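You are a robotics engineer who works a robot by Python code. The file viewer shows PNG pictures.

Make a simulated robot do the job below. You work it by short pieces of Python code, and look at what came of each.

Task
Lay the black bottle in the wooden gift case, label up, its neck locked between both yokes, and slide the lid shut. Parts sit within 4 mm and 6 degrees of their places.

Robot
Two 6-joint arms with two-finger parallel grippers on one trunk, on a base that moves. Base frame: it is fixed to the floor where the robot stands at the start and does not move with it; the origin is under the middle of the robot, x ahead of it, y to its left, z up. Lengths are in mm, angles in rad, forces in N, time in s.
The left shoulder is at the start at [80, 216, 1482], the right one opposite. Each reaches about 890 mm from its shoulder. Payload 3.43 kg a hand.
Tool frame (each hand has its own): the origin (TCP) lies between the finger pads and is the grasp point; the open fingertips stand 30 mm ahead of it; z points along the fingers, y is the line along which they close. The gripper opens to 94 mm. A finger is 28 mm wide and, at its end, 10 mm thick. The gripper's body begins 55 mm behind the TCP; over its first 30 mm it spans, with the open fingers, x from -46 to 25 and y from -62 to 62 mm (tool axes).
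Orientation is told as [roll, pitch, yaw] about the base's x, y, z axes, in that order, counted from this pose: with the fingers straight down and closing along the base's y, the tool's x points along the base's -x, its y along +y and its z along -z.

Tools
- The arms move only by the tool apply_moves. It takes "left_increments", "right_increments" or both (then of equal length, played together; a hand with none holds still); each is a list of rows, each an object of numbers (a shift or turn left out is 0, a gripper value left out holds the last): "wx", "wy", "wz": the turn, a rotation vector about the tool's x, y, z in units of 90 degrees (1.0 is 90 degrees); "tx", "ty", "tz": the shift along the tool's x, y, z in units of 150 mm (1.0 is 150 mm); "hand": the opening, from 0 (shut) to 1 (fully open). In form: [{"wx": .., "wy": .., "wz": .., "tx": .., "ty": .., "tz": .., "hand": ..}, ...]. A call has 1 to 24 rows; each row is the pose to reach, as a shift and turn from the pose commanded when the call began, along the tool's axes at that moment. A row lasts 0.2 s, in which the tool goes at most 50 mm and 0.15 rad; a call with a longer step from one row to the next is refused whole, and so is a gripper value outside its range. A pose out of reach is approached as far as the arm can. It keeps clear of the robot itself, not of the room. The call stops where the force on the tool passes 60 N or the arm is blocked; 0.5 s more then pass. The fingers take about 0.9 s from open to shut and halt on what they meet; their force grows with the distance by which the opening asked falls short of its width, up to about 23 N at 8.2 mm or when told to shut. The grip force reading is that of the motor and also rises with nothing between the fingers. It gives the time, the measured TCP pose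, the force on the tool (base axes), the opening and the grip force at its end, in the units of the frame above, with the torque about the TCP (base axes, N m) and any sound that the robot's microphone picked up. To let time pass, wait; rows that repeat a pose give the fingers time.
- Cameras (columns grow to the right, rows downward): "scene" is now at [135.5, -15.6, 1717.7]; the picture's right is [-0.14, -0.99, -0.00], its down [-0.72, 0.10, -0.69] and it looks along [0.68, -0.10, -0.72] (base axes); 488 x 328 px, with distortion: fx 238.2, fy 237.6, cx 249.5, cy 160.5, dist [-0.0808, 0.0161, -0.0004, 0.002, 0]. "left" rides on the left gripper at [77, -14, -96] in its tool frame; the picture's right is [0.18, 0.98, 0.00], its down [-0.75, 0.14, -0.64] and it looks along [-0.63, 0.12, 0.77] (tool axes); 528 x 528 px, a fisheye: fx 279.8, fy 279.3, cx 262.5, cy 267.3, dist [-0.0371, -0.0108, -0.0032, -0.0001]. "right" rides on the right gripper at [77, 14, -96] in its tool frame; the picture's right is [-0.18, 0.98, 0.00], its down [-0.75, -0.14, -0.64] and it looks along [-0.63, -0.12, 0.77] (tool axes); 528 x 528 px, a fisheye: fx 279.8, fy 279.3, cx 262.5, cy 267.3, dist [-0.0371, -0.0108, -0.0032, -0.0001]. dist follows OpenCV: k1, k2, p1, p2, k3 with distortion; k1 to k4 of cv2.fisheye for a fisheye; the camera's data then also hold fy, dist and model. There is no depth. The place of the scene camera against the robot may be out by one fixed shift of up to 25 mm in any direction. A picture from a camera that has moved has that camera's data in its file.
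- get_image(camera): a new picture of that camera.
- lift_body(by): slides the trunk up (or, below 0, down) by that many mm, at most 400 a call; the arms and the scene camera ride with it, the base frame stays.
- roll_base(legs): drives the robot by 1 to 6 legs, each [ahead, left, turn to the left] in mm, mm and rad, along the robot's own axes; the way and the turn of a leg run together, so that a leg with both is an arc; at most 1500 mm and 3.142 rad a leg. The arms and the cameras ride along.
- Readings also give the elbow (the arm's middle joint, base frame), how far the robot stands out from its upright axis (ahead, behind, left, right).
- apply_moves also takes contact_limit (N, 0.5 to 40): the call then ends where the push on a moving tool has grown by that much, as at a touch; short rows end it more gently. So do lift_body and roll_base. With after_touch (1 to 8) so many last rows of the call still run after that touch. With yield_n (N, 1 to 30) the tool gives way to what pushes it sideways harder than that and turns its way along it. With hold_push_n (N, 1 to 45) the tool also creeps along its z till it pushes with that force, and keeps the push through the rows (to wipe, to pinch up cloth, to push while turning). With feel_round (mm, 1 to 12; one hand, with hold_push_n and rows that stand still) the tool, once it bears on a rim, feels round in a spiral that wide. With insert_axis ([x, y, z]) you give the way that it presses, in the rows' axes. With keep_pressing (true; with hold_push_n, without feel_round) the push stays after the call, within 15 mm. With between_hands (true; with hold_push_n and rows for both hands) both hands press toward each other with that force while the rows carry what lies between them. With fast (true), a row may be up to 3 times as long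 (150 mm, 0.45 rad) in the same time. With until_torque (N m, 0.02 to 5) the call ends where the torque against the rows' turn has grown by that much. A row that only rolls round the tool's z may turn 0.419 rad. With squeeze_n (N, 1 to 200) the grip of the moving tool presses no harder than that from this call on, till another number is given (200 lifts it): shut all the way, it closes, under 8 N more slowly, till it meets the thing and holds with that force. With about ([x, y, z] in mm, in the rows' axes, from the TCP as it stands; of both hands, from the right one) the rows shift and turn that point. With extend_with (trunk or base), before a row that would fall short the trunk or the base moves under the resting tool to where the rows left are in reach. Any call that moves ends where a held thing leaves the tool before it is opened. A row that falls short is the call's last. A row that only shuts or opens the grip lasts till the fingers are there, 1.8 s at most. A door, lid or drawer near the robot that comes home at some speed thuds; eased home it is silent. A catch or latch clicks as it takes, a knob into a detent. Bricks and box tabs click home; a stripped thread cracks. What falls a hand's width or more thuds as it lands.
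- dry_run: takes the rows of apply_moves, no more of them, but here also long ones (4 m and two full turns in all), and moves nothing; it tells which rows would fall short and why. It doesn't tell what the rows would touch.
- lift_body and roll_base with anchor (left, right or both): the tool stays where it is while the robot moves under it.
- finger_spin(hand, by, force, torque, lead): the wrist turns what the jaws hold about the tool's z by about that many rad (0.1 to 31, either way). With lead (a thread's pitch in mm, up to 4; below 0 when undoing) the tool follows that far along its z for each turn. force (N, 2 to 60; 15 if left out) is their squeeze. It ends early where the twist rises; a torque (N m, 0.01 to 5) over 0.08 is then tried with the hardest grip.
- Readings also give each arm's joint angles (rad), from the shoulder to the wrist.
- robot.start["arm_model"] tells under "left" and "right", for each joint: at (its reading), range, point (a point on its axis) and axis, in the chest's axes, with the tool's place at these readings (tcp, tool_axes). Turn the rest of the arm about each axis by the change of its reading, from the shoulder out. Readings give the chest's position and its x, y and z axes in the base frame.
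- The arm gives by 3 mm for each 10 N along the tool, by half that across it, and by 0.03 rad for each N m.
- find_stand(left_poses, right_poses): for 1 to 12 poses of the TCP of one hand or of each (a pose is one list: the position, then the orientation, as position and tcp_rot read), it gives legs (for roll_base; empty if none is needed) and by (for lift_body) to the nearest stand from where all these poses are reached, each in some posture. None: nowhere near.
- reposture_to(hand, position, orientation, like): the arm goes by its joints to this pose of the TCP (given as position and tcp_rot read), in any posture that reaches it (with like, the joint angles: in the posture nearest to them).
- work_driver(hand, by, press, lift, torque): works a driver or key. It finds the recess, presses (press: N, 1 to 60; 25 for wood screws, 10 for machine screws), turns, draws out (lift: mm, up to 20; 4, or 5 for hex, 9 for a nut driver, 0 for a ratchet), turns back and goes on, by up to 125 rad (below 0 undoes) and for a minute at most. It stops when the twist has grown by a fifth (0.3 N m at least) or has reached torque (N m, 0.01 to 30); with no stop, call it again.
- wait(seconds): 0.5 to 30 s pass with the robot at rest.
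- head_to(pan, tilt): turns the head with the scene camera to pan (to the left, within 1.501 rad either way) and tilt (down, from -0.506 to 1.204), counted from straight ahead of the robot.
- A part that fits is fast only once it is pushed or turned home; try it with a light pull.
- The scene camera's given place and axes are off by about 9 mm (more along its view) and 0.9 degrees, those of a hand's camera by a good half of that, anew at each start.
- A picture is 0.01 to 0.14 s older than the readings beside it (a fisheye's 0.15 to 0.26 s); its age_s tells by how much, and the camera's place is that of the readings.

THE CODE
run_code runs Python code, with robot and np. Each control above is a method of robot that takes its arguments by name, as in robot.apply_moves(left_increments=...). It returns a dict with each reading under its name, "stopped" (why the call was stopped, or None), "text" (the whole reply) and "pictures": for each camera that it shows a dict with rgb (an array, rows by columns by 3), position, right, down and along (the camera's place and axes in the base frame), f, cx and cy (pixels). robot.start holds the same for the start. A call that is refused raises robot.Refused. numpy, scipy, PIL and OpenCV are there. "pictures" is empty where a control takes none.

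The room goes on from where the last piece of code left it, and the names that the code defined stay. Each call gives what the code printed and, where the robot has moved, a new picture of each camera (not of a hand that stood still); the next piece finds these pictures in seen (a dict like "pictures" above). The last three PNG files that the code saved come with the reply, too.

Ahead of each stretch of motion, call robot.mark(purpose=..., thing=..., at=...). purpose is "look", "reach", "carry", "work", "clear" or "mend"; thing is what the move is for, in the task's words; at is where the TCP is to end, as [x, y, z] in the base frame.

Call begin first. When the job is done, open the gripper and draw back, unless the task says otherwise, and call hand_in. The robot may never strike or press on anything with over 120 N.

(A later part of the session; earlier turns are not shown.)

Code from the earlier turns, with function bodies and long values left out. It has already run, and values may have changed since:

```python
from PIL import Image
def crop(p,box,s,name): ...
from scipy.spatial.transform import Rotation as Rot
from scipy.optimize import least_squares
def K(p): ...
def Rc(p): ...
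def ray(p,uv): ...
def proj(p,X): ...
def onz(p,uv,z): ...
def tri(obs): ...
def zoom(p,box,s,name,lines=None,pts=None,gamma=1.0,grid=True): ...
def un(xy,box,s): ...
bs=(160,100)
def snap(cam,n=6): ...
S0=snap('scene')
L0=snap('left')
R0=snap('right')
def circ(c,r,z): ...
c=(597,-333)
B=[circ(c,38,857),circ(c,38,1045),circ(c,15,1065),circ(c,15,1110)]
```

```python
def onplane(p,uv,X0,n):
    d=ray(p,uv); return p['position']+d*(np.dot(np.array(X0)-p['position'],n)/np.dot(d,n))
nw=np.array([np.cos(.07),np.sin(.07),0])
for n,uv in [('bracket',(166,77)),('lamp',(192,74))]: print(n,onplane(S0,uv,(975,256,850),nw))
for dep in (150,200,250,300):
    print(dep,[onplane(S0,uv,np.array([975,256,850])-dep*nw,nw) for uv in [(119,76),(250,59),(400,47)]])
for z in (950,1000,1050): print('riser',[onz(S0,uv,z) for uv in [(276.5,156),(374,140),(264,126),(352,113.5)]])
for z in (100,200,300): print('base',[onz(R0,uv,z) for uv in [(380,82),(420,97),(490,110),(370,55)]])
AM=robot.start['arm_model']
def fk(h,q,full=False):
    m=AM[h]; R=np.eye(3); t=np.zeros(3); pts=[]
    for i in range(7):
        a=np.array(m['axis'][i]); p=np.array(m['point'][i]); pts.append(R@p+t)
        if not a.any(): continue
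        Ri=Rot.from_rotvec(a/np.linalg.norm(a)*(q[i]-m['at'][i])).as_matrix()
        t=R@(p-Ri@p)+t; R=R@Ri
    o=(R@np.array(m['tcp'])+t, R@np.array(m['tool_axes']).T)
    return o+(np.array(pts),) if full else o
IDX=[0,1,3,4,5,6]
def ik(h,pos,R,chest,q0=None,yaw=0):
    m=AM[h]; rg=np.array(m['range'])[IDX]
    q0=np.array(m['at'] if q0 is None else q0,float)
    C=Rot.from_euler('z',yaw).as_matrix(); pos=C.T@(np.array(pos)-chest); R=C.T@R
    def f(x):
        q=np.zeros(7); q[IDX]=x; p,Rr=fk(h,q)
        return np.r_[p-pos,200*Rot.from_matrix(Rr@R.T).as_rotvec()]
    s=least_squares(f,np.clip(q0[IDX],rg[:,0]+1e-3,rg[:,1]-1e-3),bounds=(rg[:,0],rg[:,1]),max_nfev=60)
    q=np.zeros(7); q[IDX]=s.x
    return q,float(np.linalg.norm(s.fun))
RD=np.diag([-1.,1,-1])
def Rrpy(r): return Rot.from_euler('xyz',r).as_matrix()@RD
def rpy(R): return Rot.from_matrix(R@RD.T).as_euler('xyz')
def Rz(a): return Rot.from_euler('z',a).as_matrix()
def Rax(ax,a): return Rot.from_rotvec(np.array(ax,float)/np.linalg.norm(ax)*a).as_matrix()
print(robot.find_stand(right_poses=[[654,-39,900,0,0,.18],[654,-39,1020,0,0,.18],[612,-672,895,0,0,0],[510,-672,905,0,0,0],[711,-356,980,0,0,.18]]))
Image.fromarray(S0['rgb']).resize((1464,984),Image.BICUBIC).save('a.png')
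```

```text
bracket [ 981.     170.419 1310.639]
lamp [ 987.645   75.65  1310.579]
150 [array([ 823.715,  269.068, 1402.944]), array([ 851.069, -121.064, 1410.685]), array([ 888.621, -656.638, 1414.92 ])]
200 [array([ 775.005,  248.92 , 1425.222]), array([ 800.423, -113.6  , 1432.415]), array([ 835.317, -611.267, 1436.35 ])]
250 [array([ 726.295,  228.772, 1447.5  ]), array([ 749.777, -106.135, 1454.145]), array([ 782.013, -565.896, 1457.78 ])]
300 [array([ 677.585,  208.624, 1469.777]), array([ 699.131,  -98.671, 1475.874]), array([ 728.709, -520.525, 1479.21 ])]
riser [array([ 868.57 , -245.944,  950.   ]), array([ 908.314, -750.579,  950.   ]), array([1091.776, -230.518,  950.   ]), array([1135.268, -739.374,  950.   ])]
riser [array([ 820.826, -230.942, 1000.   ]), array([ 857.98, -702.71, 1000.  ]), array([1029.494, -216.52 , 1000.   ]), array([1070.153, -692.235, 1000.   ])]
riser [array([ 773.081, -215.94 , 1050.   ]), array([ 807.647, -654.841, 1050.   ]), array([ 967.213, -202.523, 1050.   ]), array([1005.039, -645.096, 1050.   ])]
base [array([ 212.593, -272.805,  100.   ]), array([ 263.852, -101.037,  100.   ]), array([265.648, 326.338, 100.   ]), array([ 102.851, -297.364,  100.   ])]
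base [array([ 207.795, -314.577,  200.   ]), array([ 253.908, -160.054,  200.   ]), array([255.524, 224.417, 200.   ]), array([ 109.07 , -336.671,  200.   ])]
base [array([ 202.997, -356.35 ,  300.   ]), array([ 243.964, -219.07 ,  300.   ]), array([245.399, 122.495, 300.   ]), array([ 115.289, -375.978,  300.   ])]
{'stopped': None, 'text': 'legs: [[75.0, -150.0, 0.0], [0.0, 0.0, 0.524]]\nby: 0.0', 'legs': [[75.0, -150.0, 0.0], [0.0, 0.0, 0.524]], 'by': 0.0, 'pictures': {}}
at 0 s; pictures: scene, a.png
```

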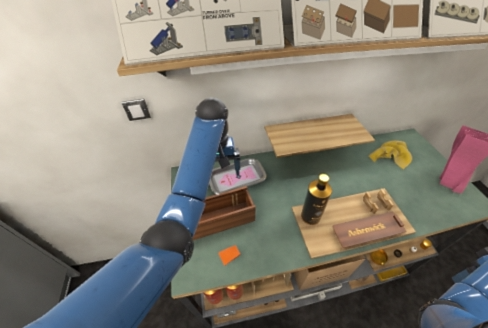

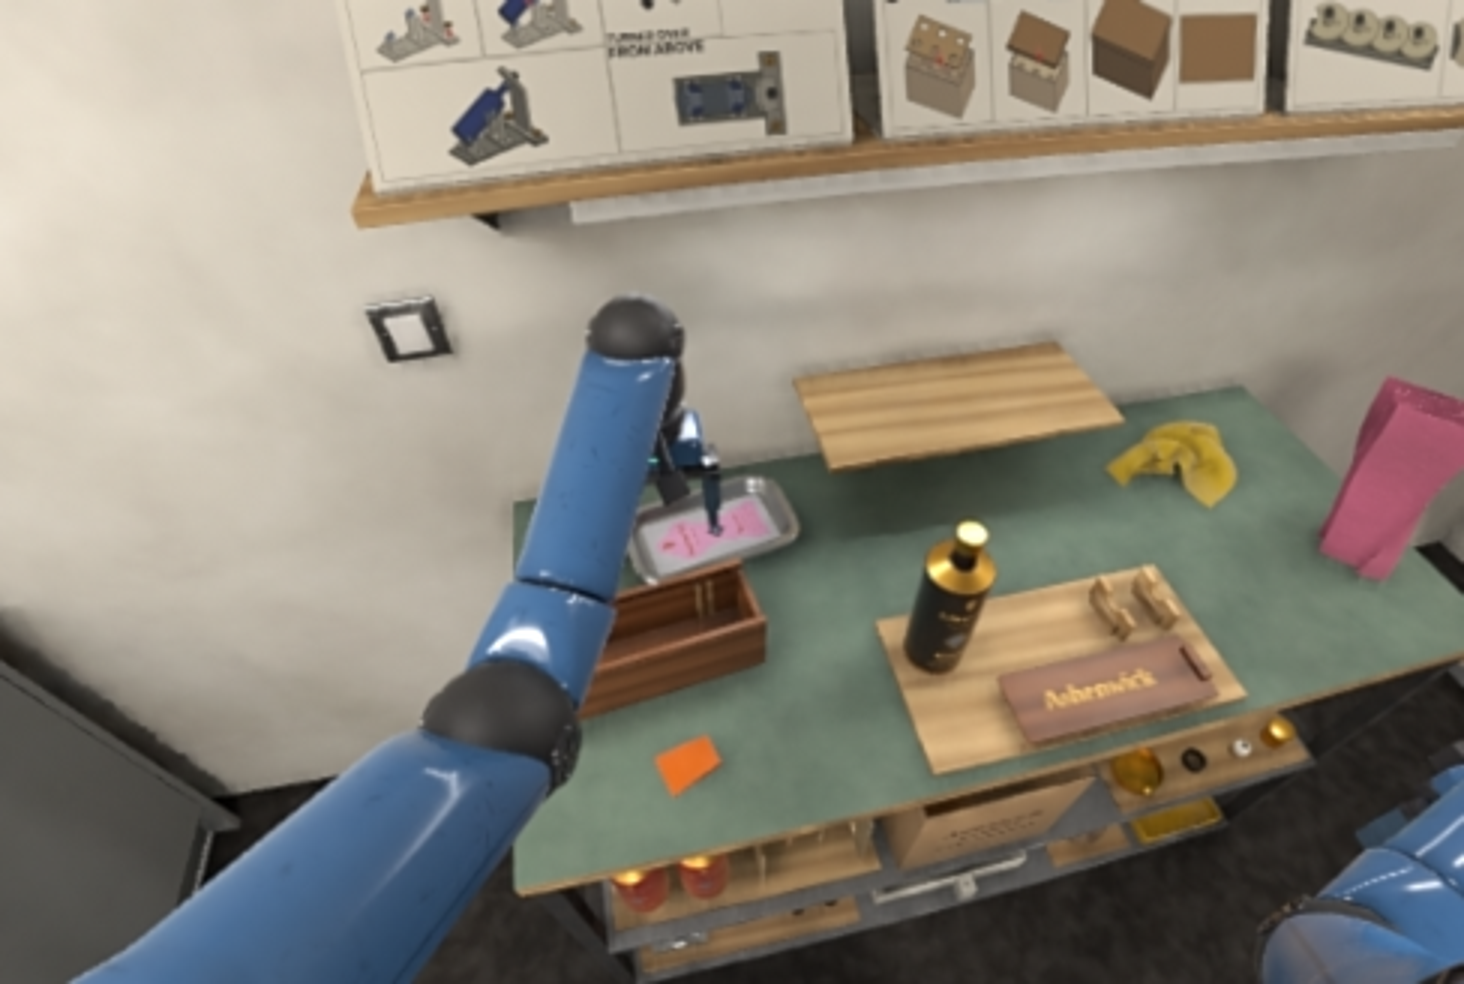

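```python
ST=dict(robot.start)
def upd(r,show=True,hands=('left','right')):
    global ST
    ST.update({k:v for k,v in r.items() if k!='pictures'})
    if show: print(r['text'])
    return r
def pose(h): return np.array(ST[h+'_position'],float),Rrpy(ST[h+'_tcp_rot'])
V={}
def view(name,cam,n=6):
    p=snap(cam,n); p['cam']=cam
    p['poses']={h:pose(h) for h in('left','right')}; p['gap']={h:ST[h+'_finger_gap'] for h in('left','right')}
    V[name]=p; return p
for nm,p,cam in(('S0',S0,'scene'),('L0',L0,'left'),('R0',R0,'right')):
    p['cam']=cam; p['poses']={h:pose(h) for h in('left','right')}; V[nm]=p
robot.mark(purpose='reach',thing='lower yoke',at=[311,-818,930])
r=upd(robot.lift_body(by=-70))
L1=view('L1','left');S1=view('S1','scene');R1=view('R1','right')
r=upd(robot.roll_base(legs=[[70,-115,0]]))
import time; time.sleep(.4)
L2=view('L2','left');S2=view('S2','scene');R2=view('R2','right')
```

```text
t: 1.4
left_position: [637.9, -1.8, 1088.2]
left_tcp_rot: [0.0, -0.001, 0.0]
left_force: [0.3, 0.4, -0.3]
left_torque: [-0.02, -0.04, -0.03]
left_finger_gap: 94.2
left_grip_force: 0.0
left_joint angles: [-0.372, 0.834, 0.0, 1.159, 0.0, -1.991, 0.372]
left_elbow: [354.9, 109.3, 1194.5]
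right_position: [242.5, -703.6, 930.0]
right_tcp_rot: [-0.001, 0.0, 0.0]
right_force: [0.5, 1.1, -0.1]
right_torque: [-0.01, -0.02, -0.02]
right_finger_gap: 94.0
right_grip_force: 0.0
right_joint angles: [1.25, 0.466, 0.0, 1.316, 0.0, -1.782, -1.25]
right_elbow: [142.6, -400.7, 1105.3]
trunk travel left (down, up): [-743.0, 97.0]
robot x, y, heading: [4.4, 2.6, -0.002]
stands out: [688.0, 332.0, 306.0, 766.0]
chest position: [0.3, -0.9, 1412.4]
chest axes: [[1.0, 0.0, -0.0003], [0.0, 1.0, 0.0002], [0.0003, -0.0002, 1.0]]
head pan, tilt: [-0.145, 0.81]
t: 3.3
left_position: [708.9, -118.4, 1087.7]
left_tcp_rot: [0.002, 0.001, 0.0]
left_force: [-0.3, 0.1, 0.6]
left_torque: [0.03, -0.02, 0.0]
left_finger_gap: 94.2
left_grip_force: 0.0
left_joint angles: [-0.372, 0.834, 0.0, 1.157, 0.0, -1.991, 0.372]
left_elbow: [424.9, -6.0, 1195.7]
right_position: [313.7, -819.3, 928.3]
right_tcp_rot: [0.0, 0.002, 0.0]
right_force: [-0.8, -0.5, -0.3]
right_torque: [0.01, 0.02, -0.02]
right_finger_gap: 94.0
right_grip_force: 0.0
right_joint angles: [1.25, 0.466, 0.0, 1.314, 0.0, -1.78, -1.25]
right_elbow: [212.6, -516.5, 1105.9]
trunk travel left (down, up): [-744.0, 96.0]
robot x, y, heading: [68.5, -116.3, -0.003]
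stands out: [689.0, 398.0, 369.0, 766.0]
chest position: [71.2, -116.8, 1411.5]
chest axes: [[1.0, -0.0003, -0.0007], [0.0003, 1.0, 0.0011], [0.0007, -0.0011, 1.0]]
head pan, tilt: [-0.145, 0.81]
at 3 s; pictures: scene, right, left
```

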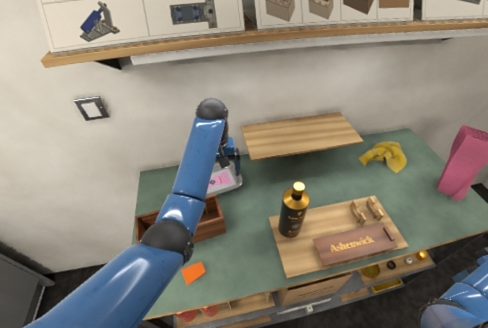

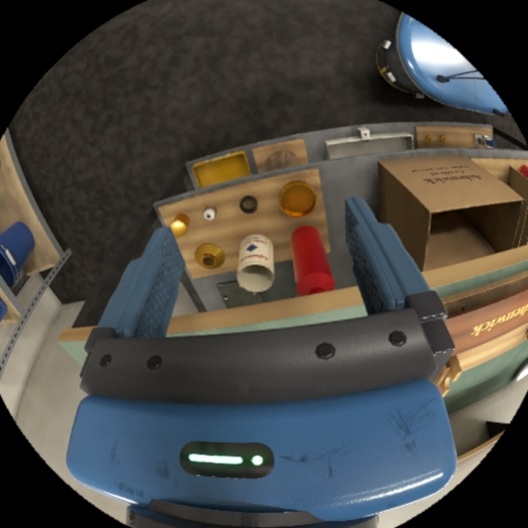

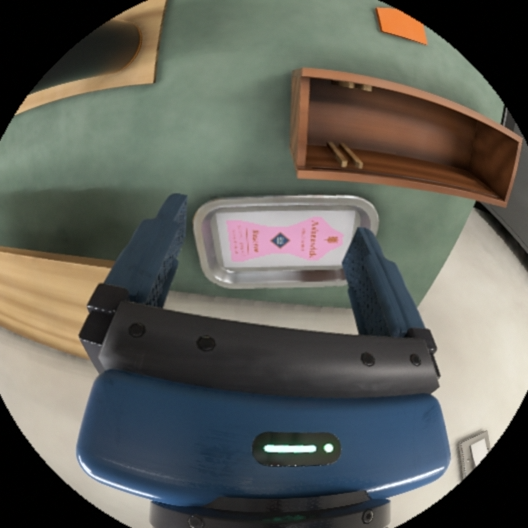

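```python
zoom(L2,(280,58,390,190),9,'a.png',gamma=.7)
zoom(L1,(140,70,470,240),5,'b.png',gamma=.7)
zoom(R2,(420,260,528,420),7,'c.png',gamma=.8)
```

```text
at 3 s; pictures: a.png, b.png, c.png
```

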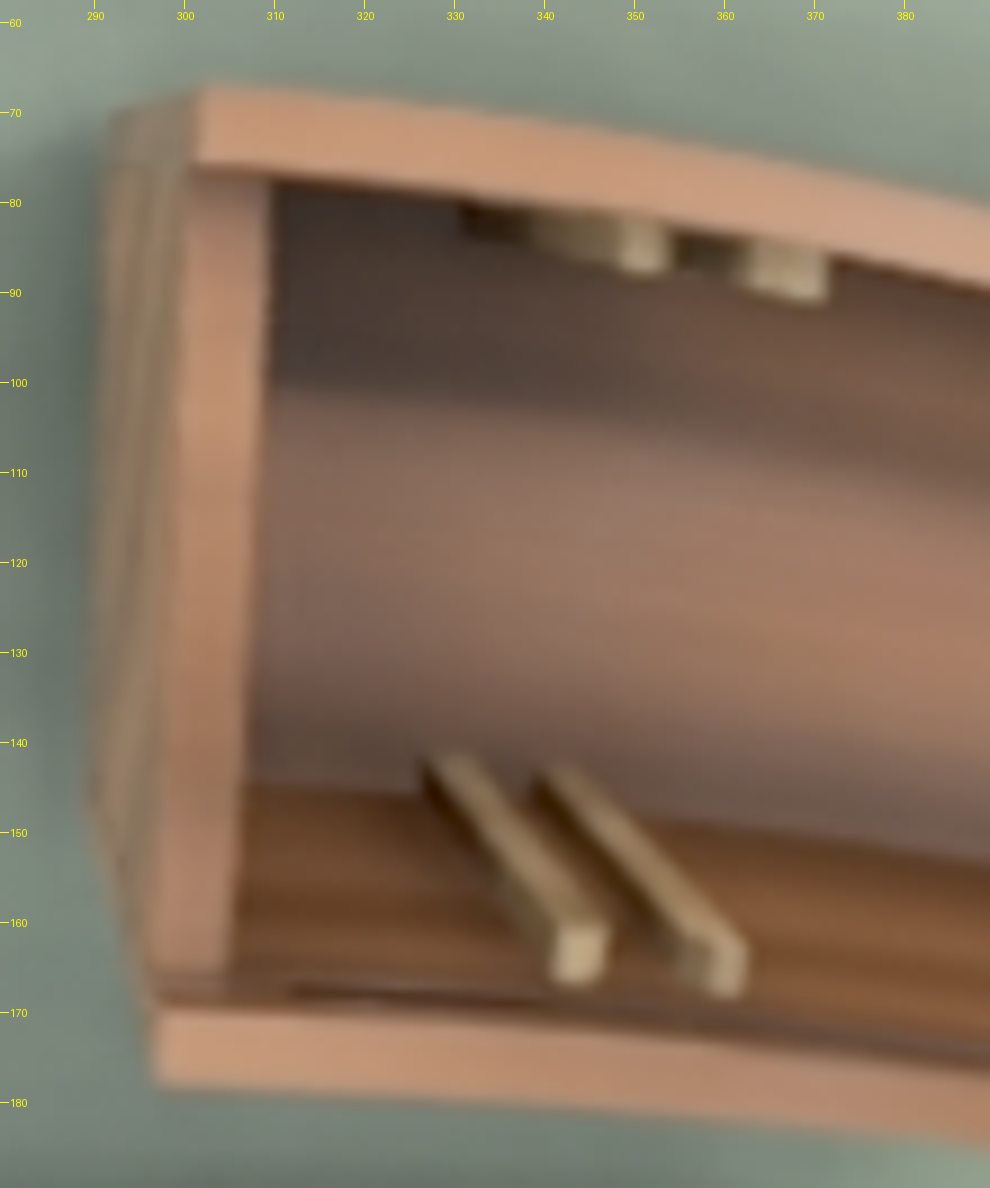

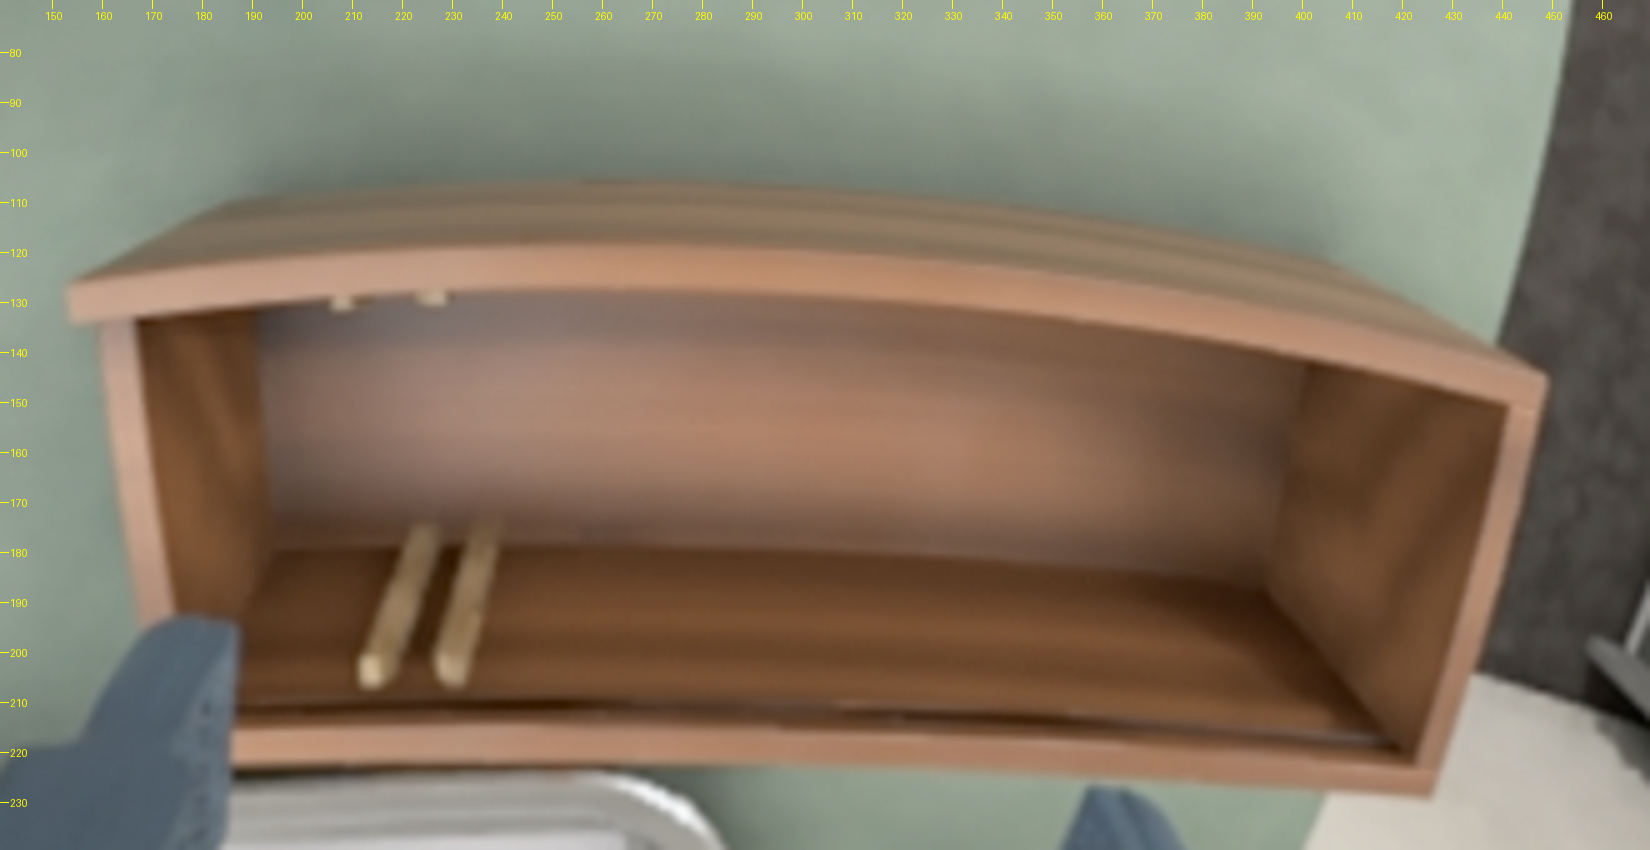

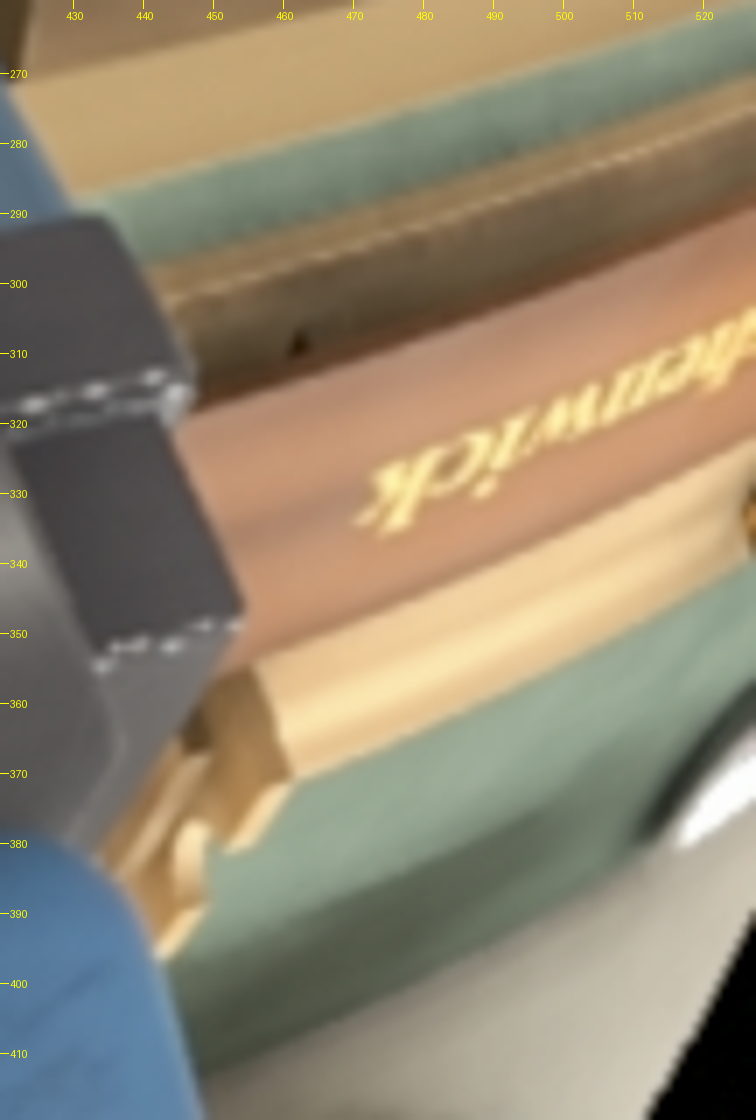

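```python
from scipy.spatial.transform import Slerp
from scipy.interpolate import PchipInterpolator
def dense(h,wps,start=None,smooth=True,m=400):
    p0,R0_=pose(h) if start is None else start
    Ps=[p0]+[np.array(w[0],float) for w in wps]; Rs=[R0_]
    for w in wps: Rs.append(Rs[-1] if w[1] is None else w[1])
    d=[max(np.linalg.norm(Ps[i+1]-Ps[i])/50,Rot.from_matrix(Rs[i].T@Rs[i+1]).magnitude()/.15,1e-4) for i in range(len(wps))]
    s=np.r_[0,np.cumsum(d)]; t=np.linspace(0,s[-1],m)
    Pd=PchipInterpolator(s,np.array(Ps))(t) if smooth else np.array([np.interp(t,s,np.array(Ps)[:,k]) for k in range(3)]).T
    Rd=Slerp(s,Rot.from_matrix(Rs))(np.clip(t,0,s[-1]))
    return Pd,Rd
def plan(h,wps,step=40,ang=.125,n=None,start=None,smooth=True):
    Pd,Rd=dense(h,wps,start,smooth)
    c=np.maximum(np.linalg.norm(np.diff(Pd,axis=0),axis=1)/step,(Rd[:-1].inv()*Rd[1:]).magnitude()/ang)+1e-9
    s=np.r_[0,np.cumsum(c)]
    if n is None: n=max(1,int(np.ceil(s[-1]+(1 if s[-1]>1 else 0))))
    w=np.ones(n)
    if n>2: w[0]=w[-1]=.5
    t=np.clip(np.cumsum(w)/w.sum()*s[-1],0,s[-1])
    Pn=np.array([np.interp(t,s,Pd[:,k]) for k in range(3)]).T
    return list(zip(Pn,Slerp(s,Rd)(t).as_matrix()))
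def rows(h,path,gap=None,start=None):
    p0,R0_=pose(h) if start is None else start; out=[]
    for i,(p,R) in enumerate(path):
        t=R0_.T@(p-p0)/150; w=Rot.from_matrix(R0_.T@R).as_rotvec()/(np.pi/2)
        d=dict(tx=t[0],ty=t[1],tz=t[2],wx=w[0],wy=w[1],wz=w[2])
        g=gap[i] if isinstance(gap,(list,np.ndarray)) else gap
        if g is not None: d['hand']=min(1,g/94.)
        out.append({k:float(v) for k,v in d.items()})
    return out
def brief(r,hs):
    print('t',r.get('t'),'stopped:',r['stopped'])
    for h in hs:
        print(h,*[f"{k}={r[h+'_'+k]}" for k in('position','tcp_rot','force','torque','finger_gap','grip_force','joint angles')])
    std=('t:','left_','right_','trunk','robot x','stands','chest','head pan')
    for l in r['text'].split('\n'):
        if not l.startswith(std): print('  >>',l)
def play(paths,gaps={},dry=False,**kw):
    n=len(next(iter(paths.values())))
    k=int(np.ceil(n/24)); cuts=np.linspace(0,n,k+1).round().astype(int)
    if dry:
        idx=np.unique(np.linspace(0,n-1,min(n,24)).round().astype(int))
        r=robot.dry_run(**{h+'_increments':rows(h,[p[i] for i in idx]) for h,p in paths.items()}); print(n,'rows;',r['text']); return r
    for a,b in zip(cuts[:-1],cuts[1:]):
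        args={}
        for h,p in paths.items():
            g=gaps.get(h); g=g[a:b] if isinstance(g,(list,np.ndarray)) else g
            args[h+'_increments']=rows(h,p[a:b],g)
        r=upd(robot.apply_moves(**args,**kw),False)
        if r['stopped']: break
    brief(r,paths.keys()); return r
def go(h,wps,gap=None,step=40,ang=.125,n=None,dry=False,smooth=True,**kw):
    return play({h:plan(h,wps,step,ang,n,smooth=smooth)},{h:gap},dry,**kw)
def go2(wl,wr,gl=None,gr=None,step=40,ang=.125,dry=False,**kw):
    n=max(len(plan('left',wl,step,ang)),len(plan('right',wr,step,ang)))
    return play({'left':plan('left',wl,step,ang,n),'right':plan('right',wr,step,ang,n)},{'left':gl,'right':gr},dry,**kw)
w=[((430,-800,970),Rz(.03)@RD),((605,-750,1005),Rz(.066)@RD)]
d=go('right',w,dry=True)
```

```text
9 rows; every row is in reach
at 3 s; pictures: scene
```

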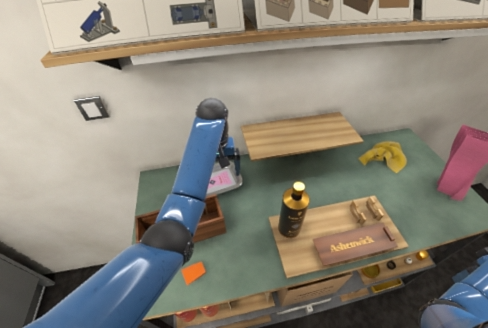

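```python
robot.mark(purpose='reach',thing='lower yoke',at=[605,-750,1005])
r=go('right',w,gap=40)
time.sleep(.3)
R3=view('R3','right')
zoom(R3,(240,60,480,300),5,'a.png',gamma=.8)
```

```text
t 5.6 stopped: None
right position=[602.2, -747.4, 1007.6] tcp_rot=[0.005, -0.004, 0.061] force=[-0.9, -0.5, -0.5] torque=[-0.02, -0.02, 0.0] finger_gap=40.4 grip_force=0.0 joint angles=[0.747, 0.845, 0.0, 0.885, 0.005, -1.73, -0.806]
  >> right joints allow a turn about the tool's z of: [3.665, -2.094]
at 6 s; pictures: scene, right, a.png
```

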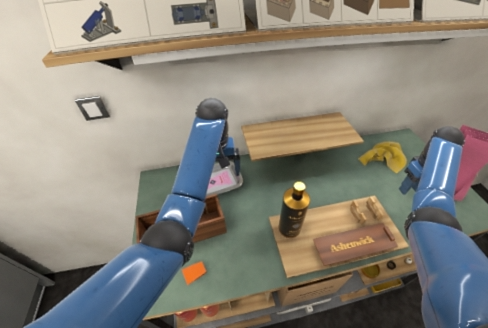

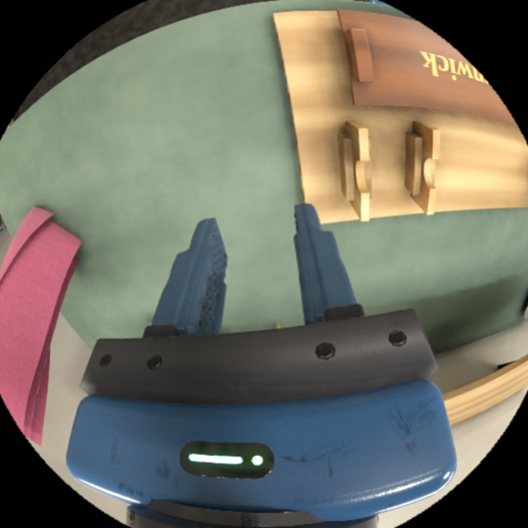

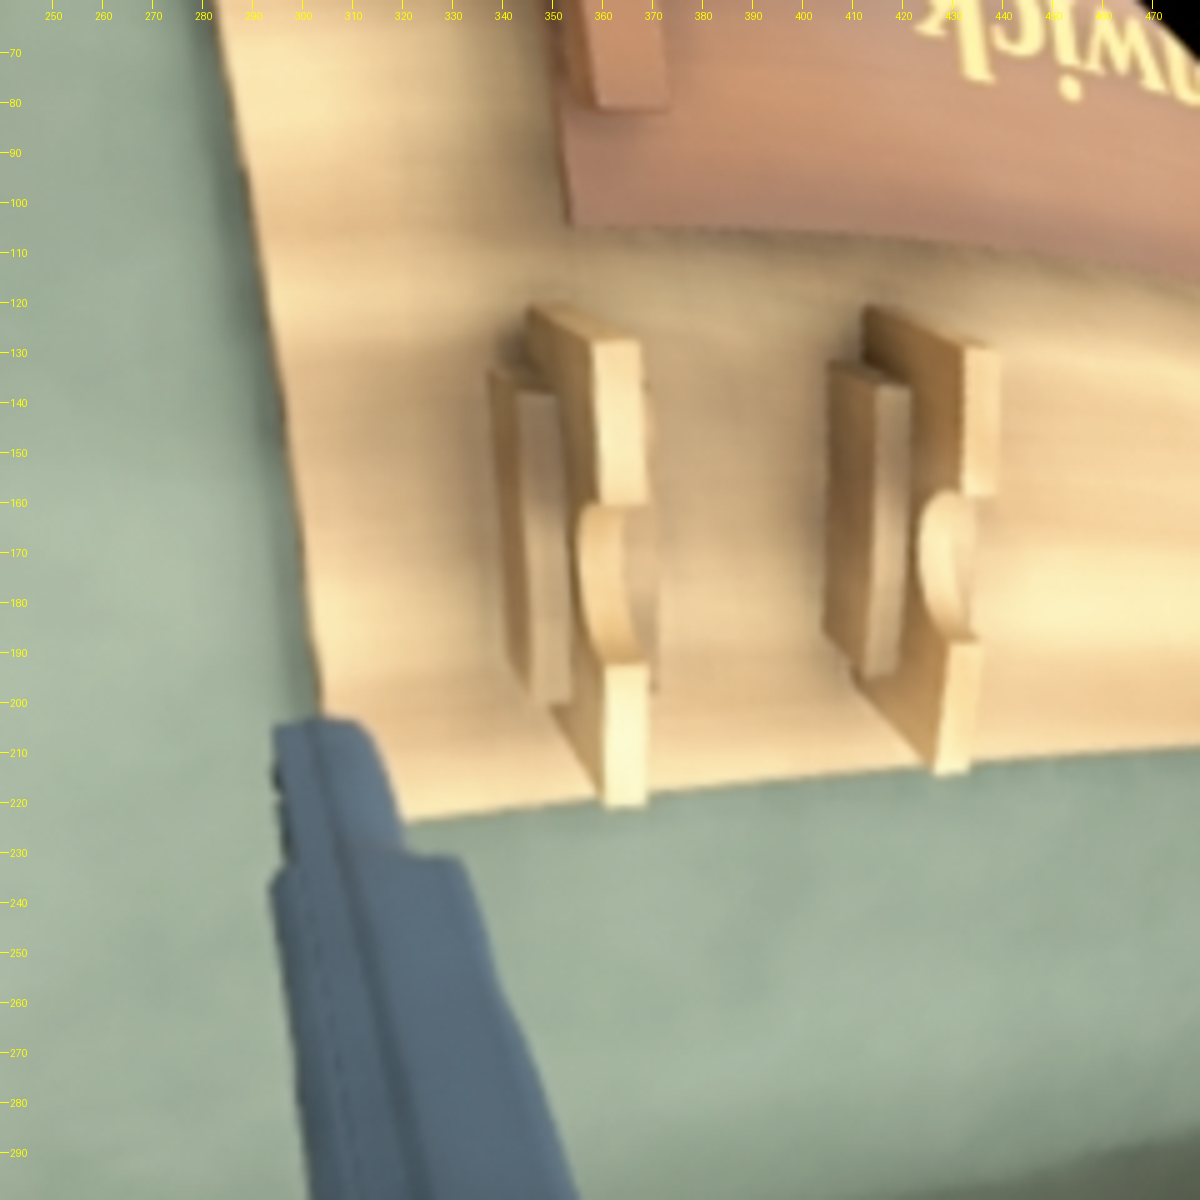

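```python
zoom(R3,(325,112,385,228),11,'a.png',gamma=1.3)
zoom(R3,(395,112,455,228),11,'b.png',gamma=1.3)
zoom(R3,(325,0,425,115),10,'c.png',gamma=1)
```

```text
at 6 s; pictures: a.png, b.png, c.png
```

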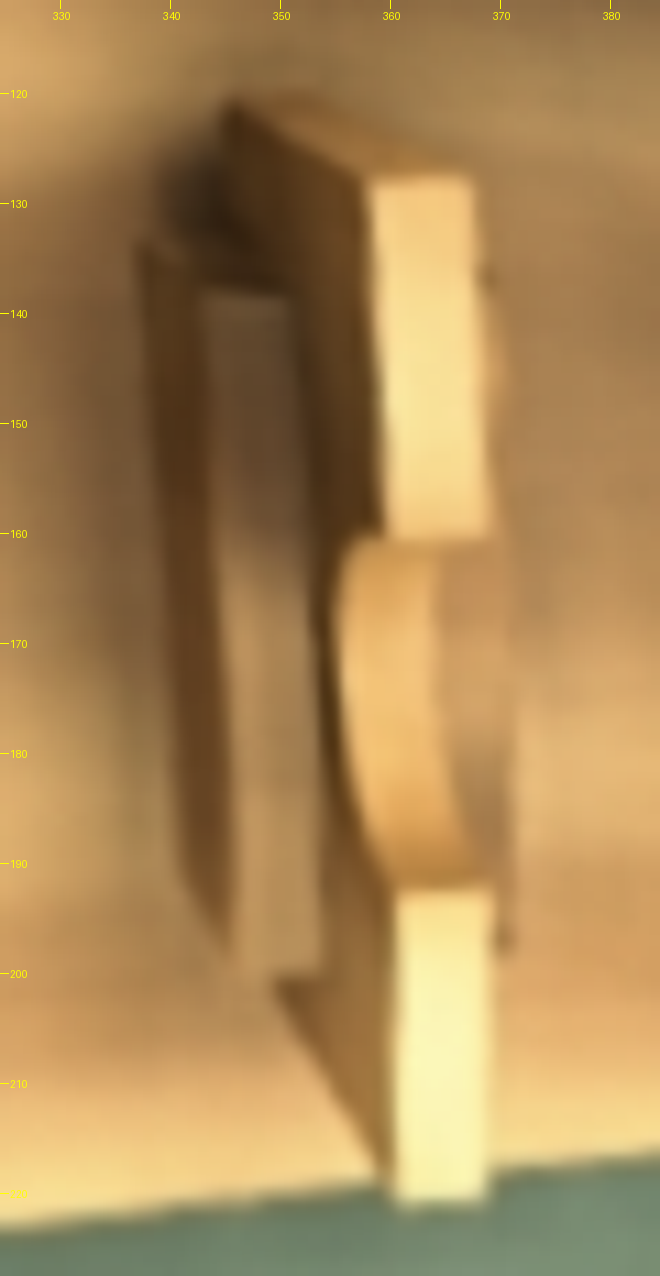

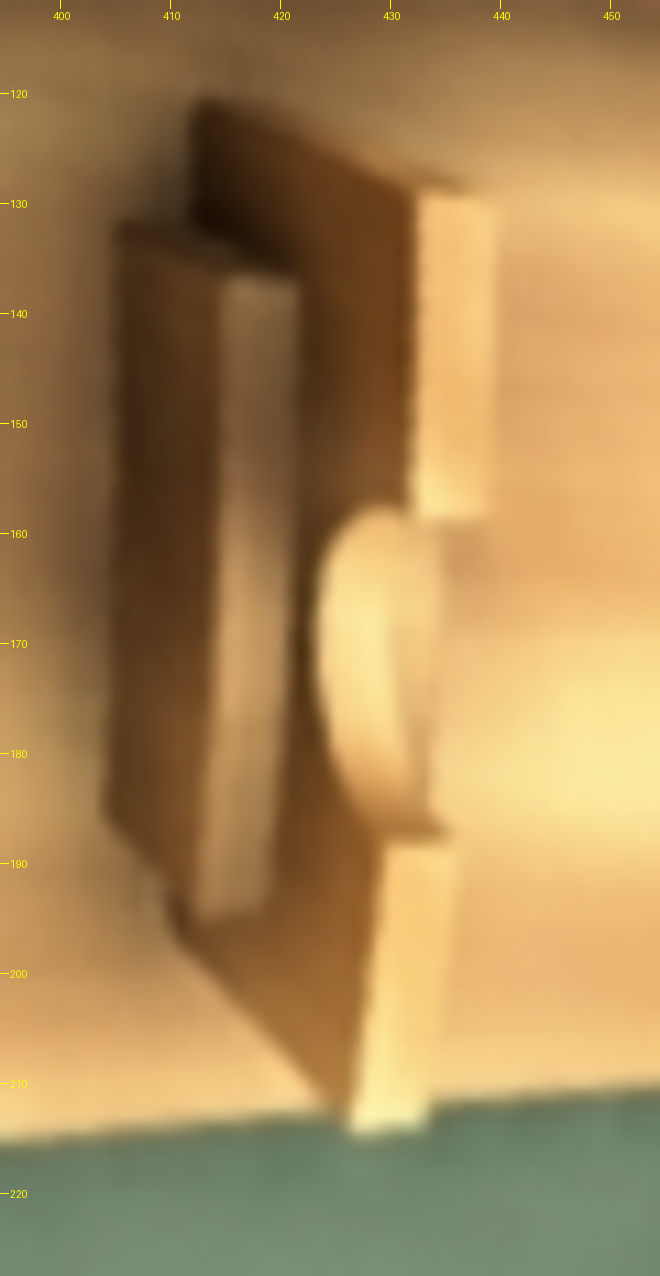

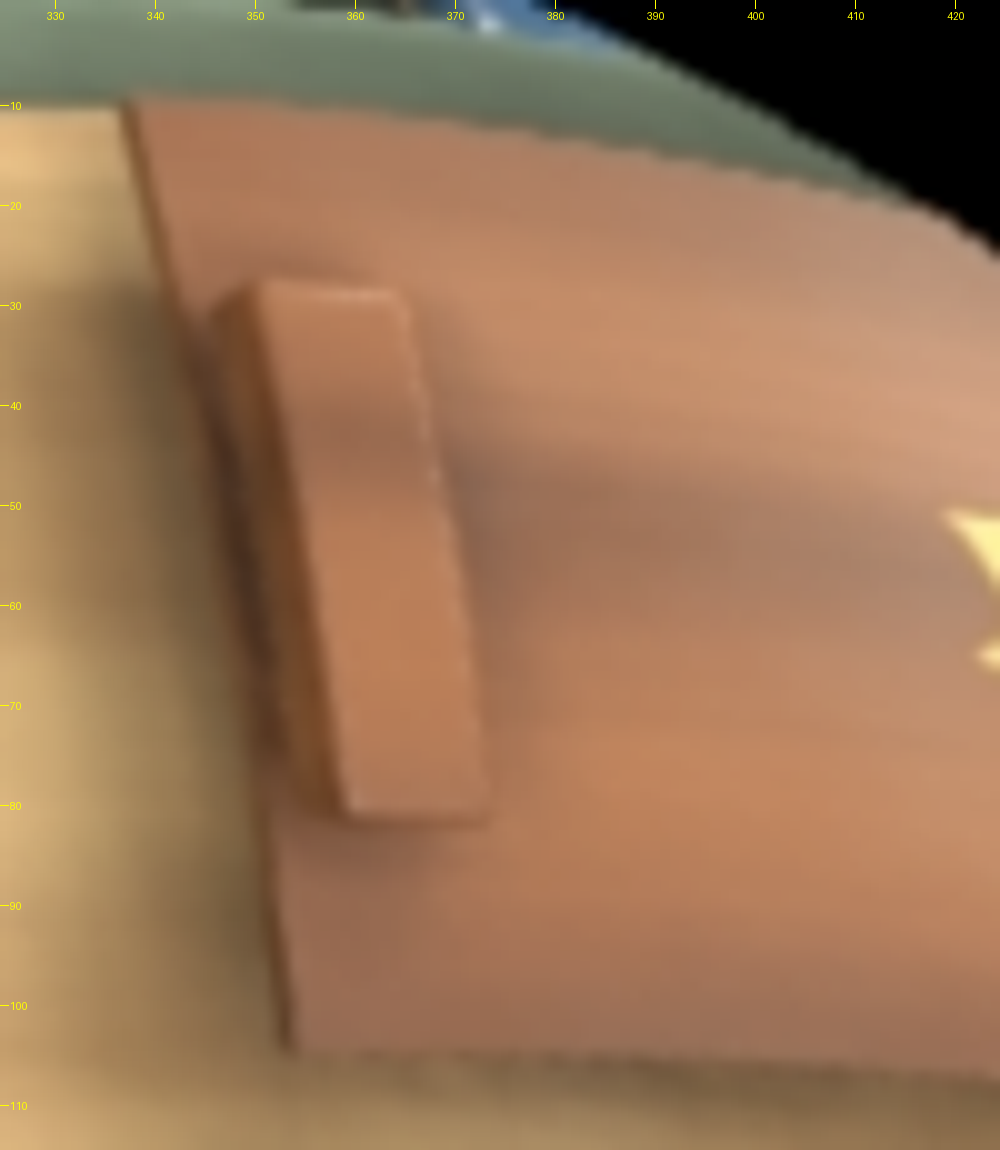

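```python
def vert(p,uvb,uvt,zb):
    B=onz(p,uvb,zb)
    s=least_squares(lambda z:proj(p,[B[0],B[1],z[0]])-np.array(uvt),[zb+20])
    return B,s.x[0]-zb,s.fun
zb=856
print(vert(R3,(344.8,120.5),(358,127.7),zb),vert(R3,(349,201),(360.3,221),zb))
print(vert(R3,(412,120.3),(432.5,129),zb),vert(R3,(409.5,196.5),(426.2,214.7),zb))
print('holder',vert(R3,(336.8,133.5),(343,138.3),zb),vert(R3,(405,131.5),(414.7,136.7),zb),vert(R3,(403.8,186),(412,195.5),zb))
for uv in [(358,127.7),(367.3,127.5),(359.5,160.5),(369,160.3),(360.5,192.5),(369.3,192.2),(360.3,221),(368.8,220.7),(432.5,129),(439.7,129.8),(432,158.5),(439,158.8),(429.5,188),(436.2,188),(426.2,214.7),(433.2,214.3)]:
    print(onz(R3,uv,897))
for uv in [(338,8.7),(354,104.7)]: print('lid',onz(R3,uv,875))
for uv in [(350,27.5),(364.5,28.5),(373.5,81.5),(359.2,81.2)]: print('bar',onz(R3,uv,886))
print(vert(R3,(354.3,81.3),(359.2,81.2),875))
# finger model overlay
def fingers(h,p):
    t,R=p['poses'][h]; g=p['gap'][h]/2; L=[]
    for s in(1,-1):
        L.append(np.array([[14,s*g,-55],[14,s*g,30],[-14,s*g,30],[-14,s*g,-55]])@R.T+t)
        L.append(np.array([[14,s*g,30],[14,s*(g+10),30],[14,s*(g+10),0]])@R.T+t)
    return L
zoom(R3,(130,180,390,350),5,'a.png',gamma=.7,lines=fingers('right',R3))
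zoom(R2,(70,180,460,360),4,'b.png',gamma=.7,lines=fingers('right',R2))
zoom(L2,(70,180,460,360),4,'c.png',gamma=.6,lines=fingers('left',L2))
```

```text
(array([ 569.814, -668.81 ,  856.   ]), np.float64(36.35634632506276), array([-0.622,  0.937])) (array([ 653.997, -664.772,  856.   ]), np.float64(39.814819814830685), array([ 0.098, -0.055]))
(array([ 566.297, -598.627,  856.   ]), np.float64(38.081462879209425), array([-0.434,  0.864])) (array([ 651.56 , -594.033,  856.   ]), np.float64(39.350716880008804), array([-0.175,  0.152]))
holder (array([ 582.408, -676.856,  856.   ]), np.float64(20.182697989957433), array([-0.338,  0.379])) (array([ 578.775, -606.417,  856.   ]), np.float64(20.112320624224594), array([-0.087,  0.152])) (array([ 638.873, -602.997,  856.   ]), np.float64(21.28633623836697), array([ 0.558, -0.535]))
[ 568.015 -669.804  897.   ]
[ 567.732 -662.075  897.   ]
[ 595.78  -668.592  897.   ]
[ 595.731 -660.325  897.   ]
[ 624.821 -666.793  897.   ]
[ 624.905 -658.696  897.   ]
[ 653.302 -665.28   897.   ]
[ 653.606 -656.973  897.   ]
[ 564.855 -600.142  897.   ]
[ 564.68  -592.056  897.   ]
[ 592.457 -598.15   897.   ]
[ 592.234 -590.044  897.   ]
[ 621.698 -596.654  897.   ]
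[ 621.592 -588.624  897.   ]
[ 650.38  -594.995  897.   ]
[ 650.207 -586.305  897.   ]
lid [ 460.332 -669.8    875.   ]
lid [ 551.94  -665.443  875.   ]
bar [ 481.478 -666.053  886.   ]
bar [ 480.823 -654.062  886.   ]
bar [ 529.422 -651.214  886.   ]
bar [ 530.059 -663.423  886.   ]
(array([ 530.721, -663.946,  875.   ]), np.float64(12.103128453551108), array([-0.118,  0.792]))
at 6 s; pictures: a.png, b.png, c.png
```

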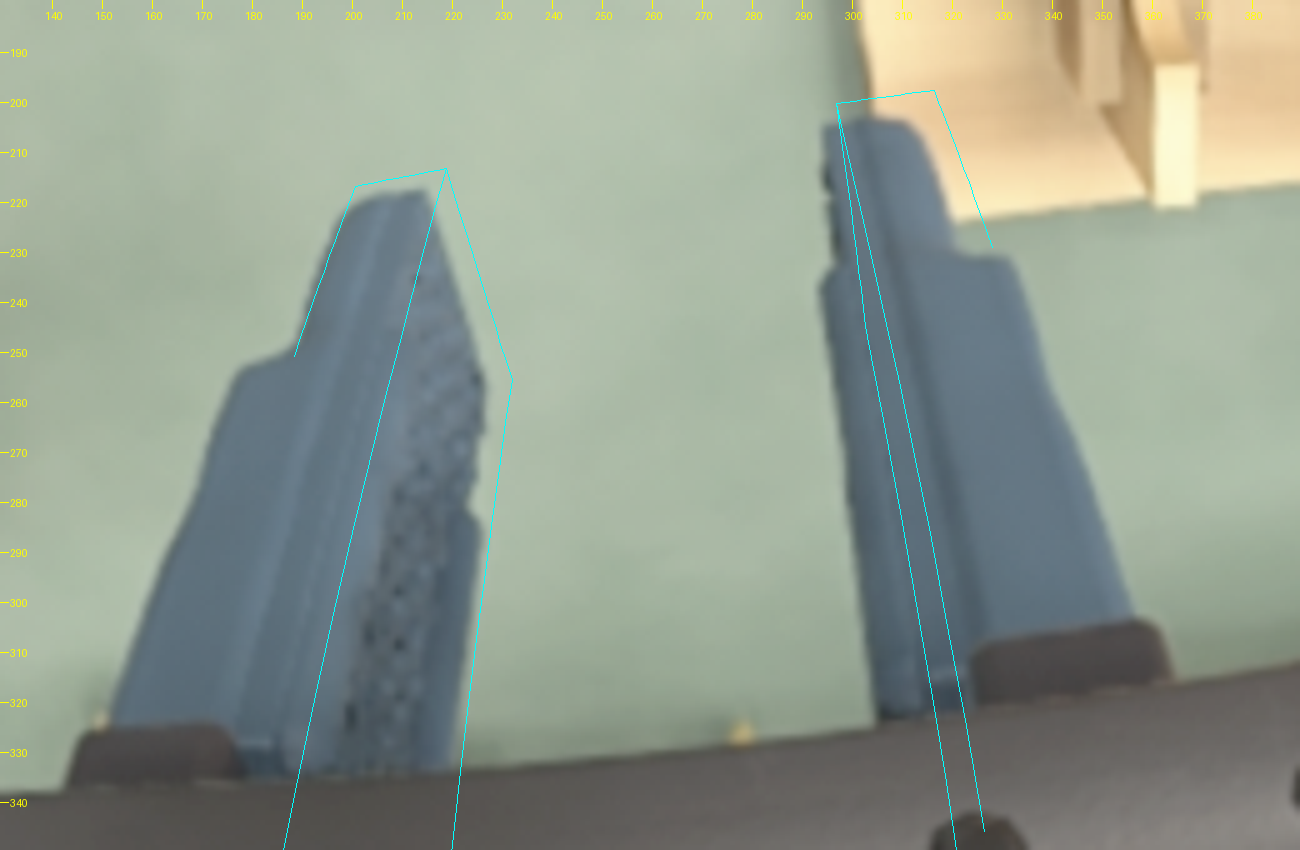

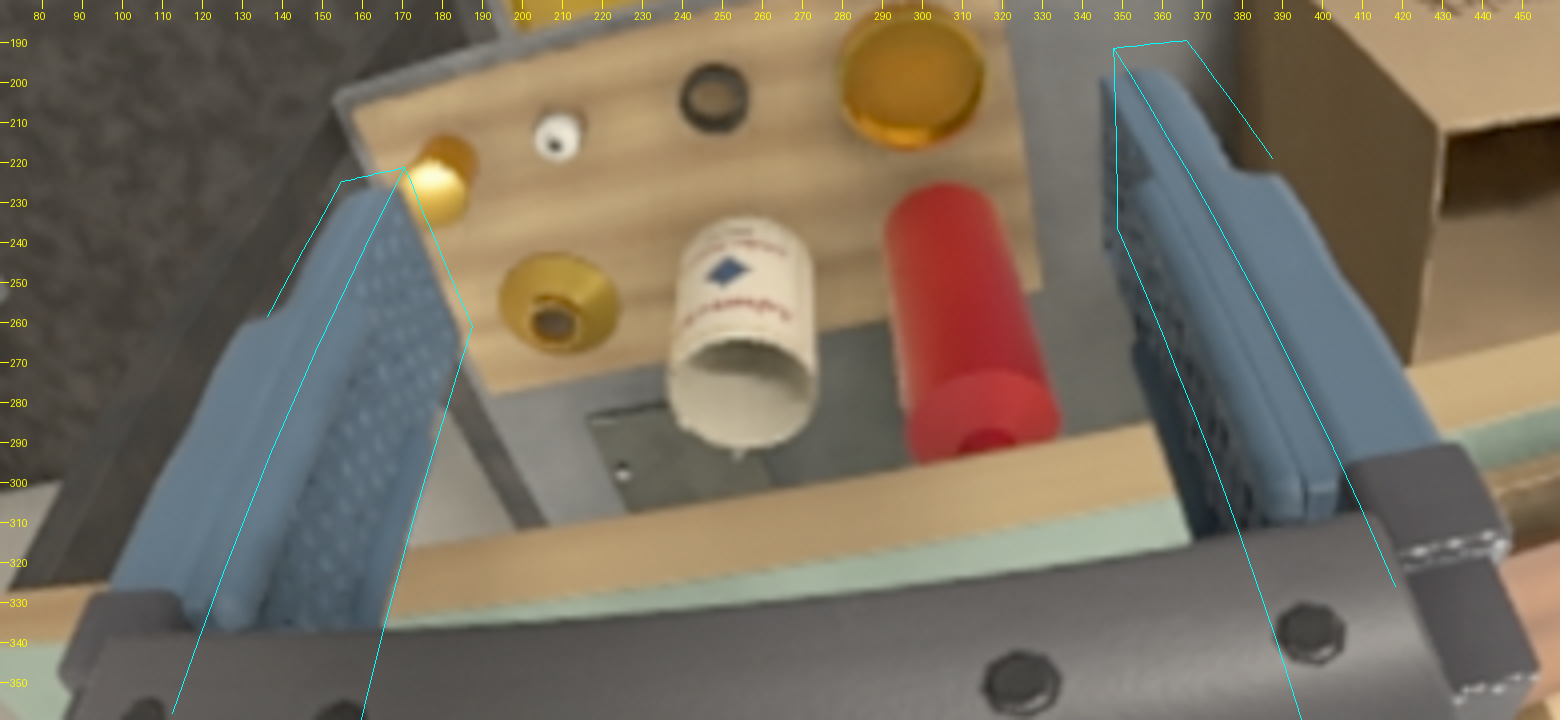

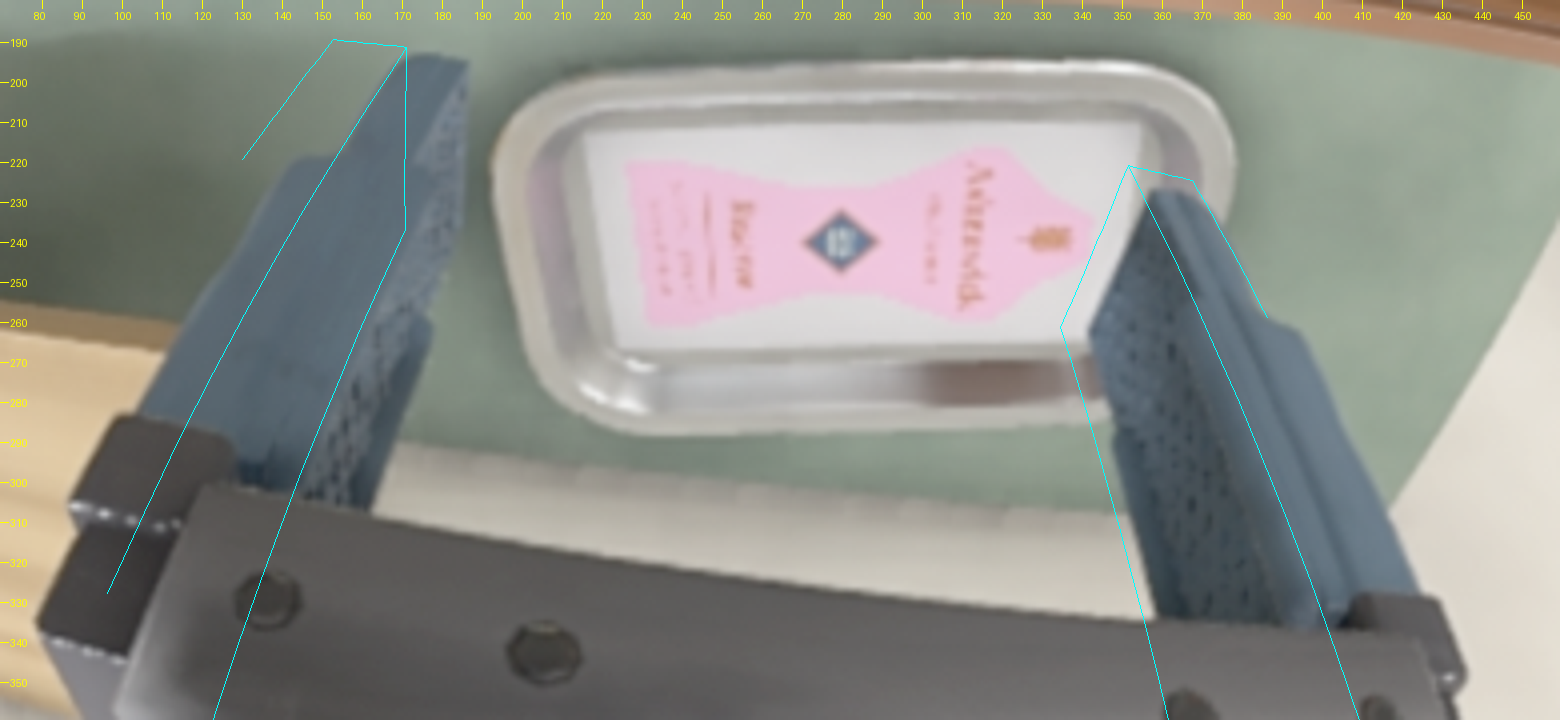

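```python
robot.mark(purpose='reach',thing='lower yoke',at=[625,-592,908])
r=go('right',[((620,-625,990),Rz(.062)@RD),((625.5,-592,965),None)],gap=34)
time.sleep(.3)
R4=view('R4','right')
zoom(R4,(150,70,330,250),7,'a.png',gamma=1.2)
zoom(R4,(330,0,528,250),5,'b.png',gamma=.8)
```

```text
t 7.4 stopped: None
right position=[625.2, -593.4, 962.9] tcp_rot=[-0.007, -0.001, 0.07] force=[0.5, 0.3, 0.5] torque=[0.02, 0.0, 0.0] finger_gap=34.2 grip_force=0.0 joint angles=[0.503, 0.564, 0.0, 1.255, -0.005, -1.813, -0.572]
  >> right joints allow a turn about the tool's z of: [3.491, -2.443]
at 7 s; pictures: scene, right, a.png, b.png
```

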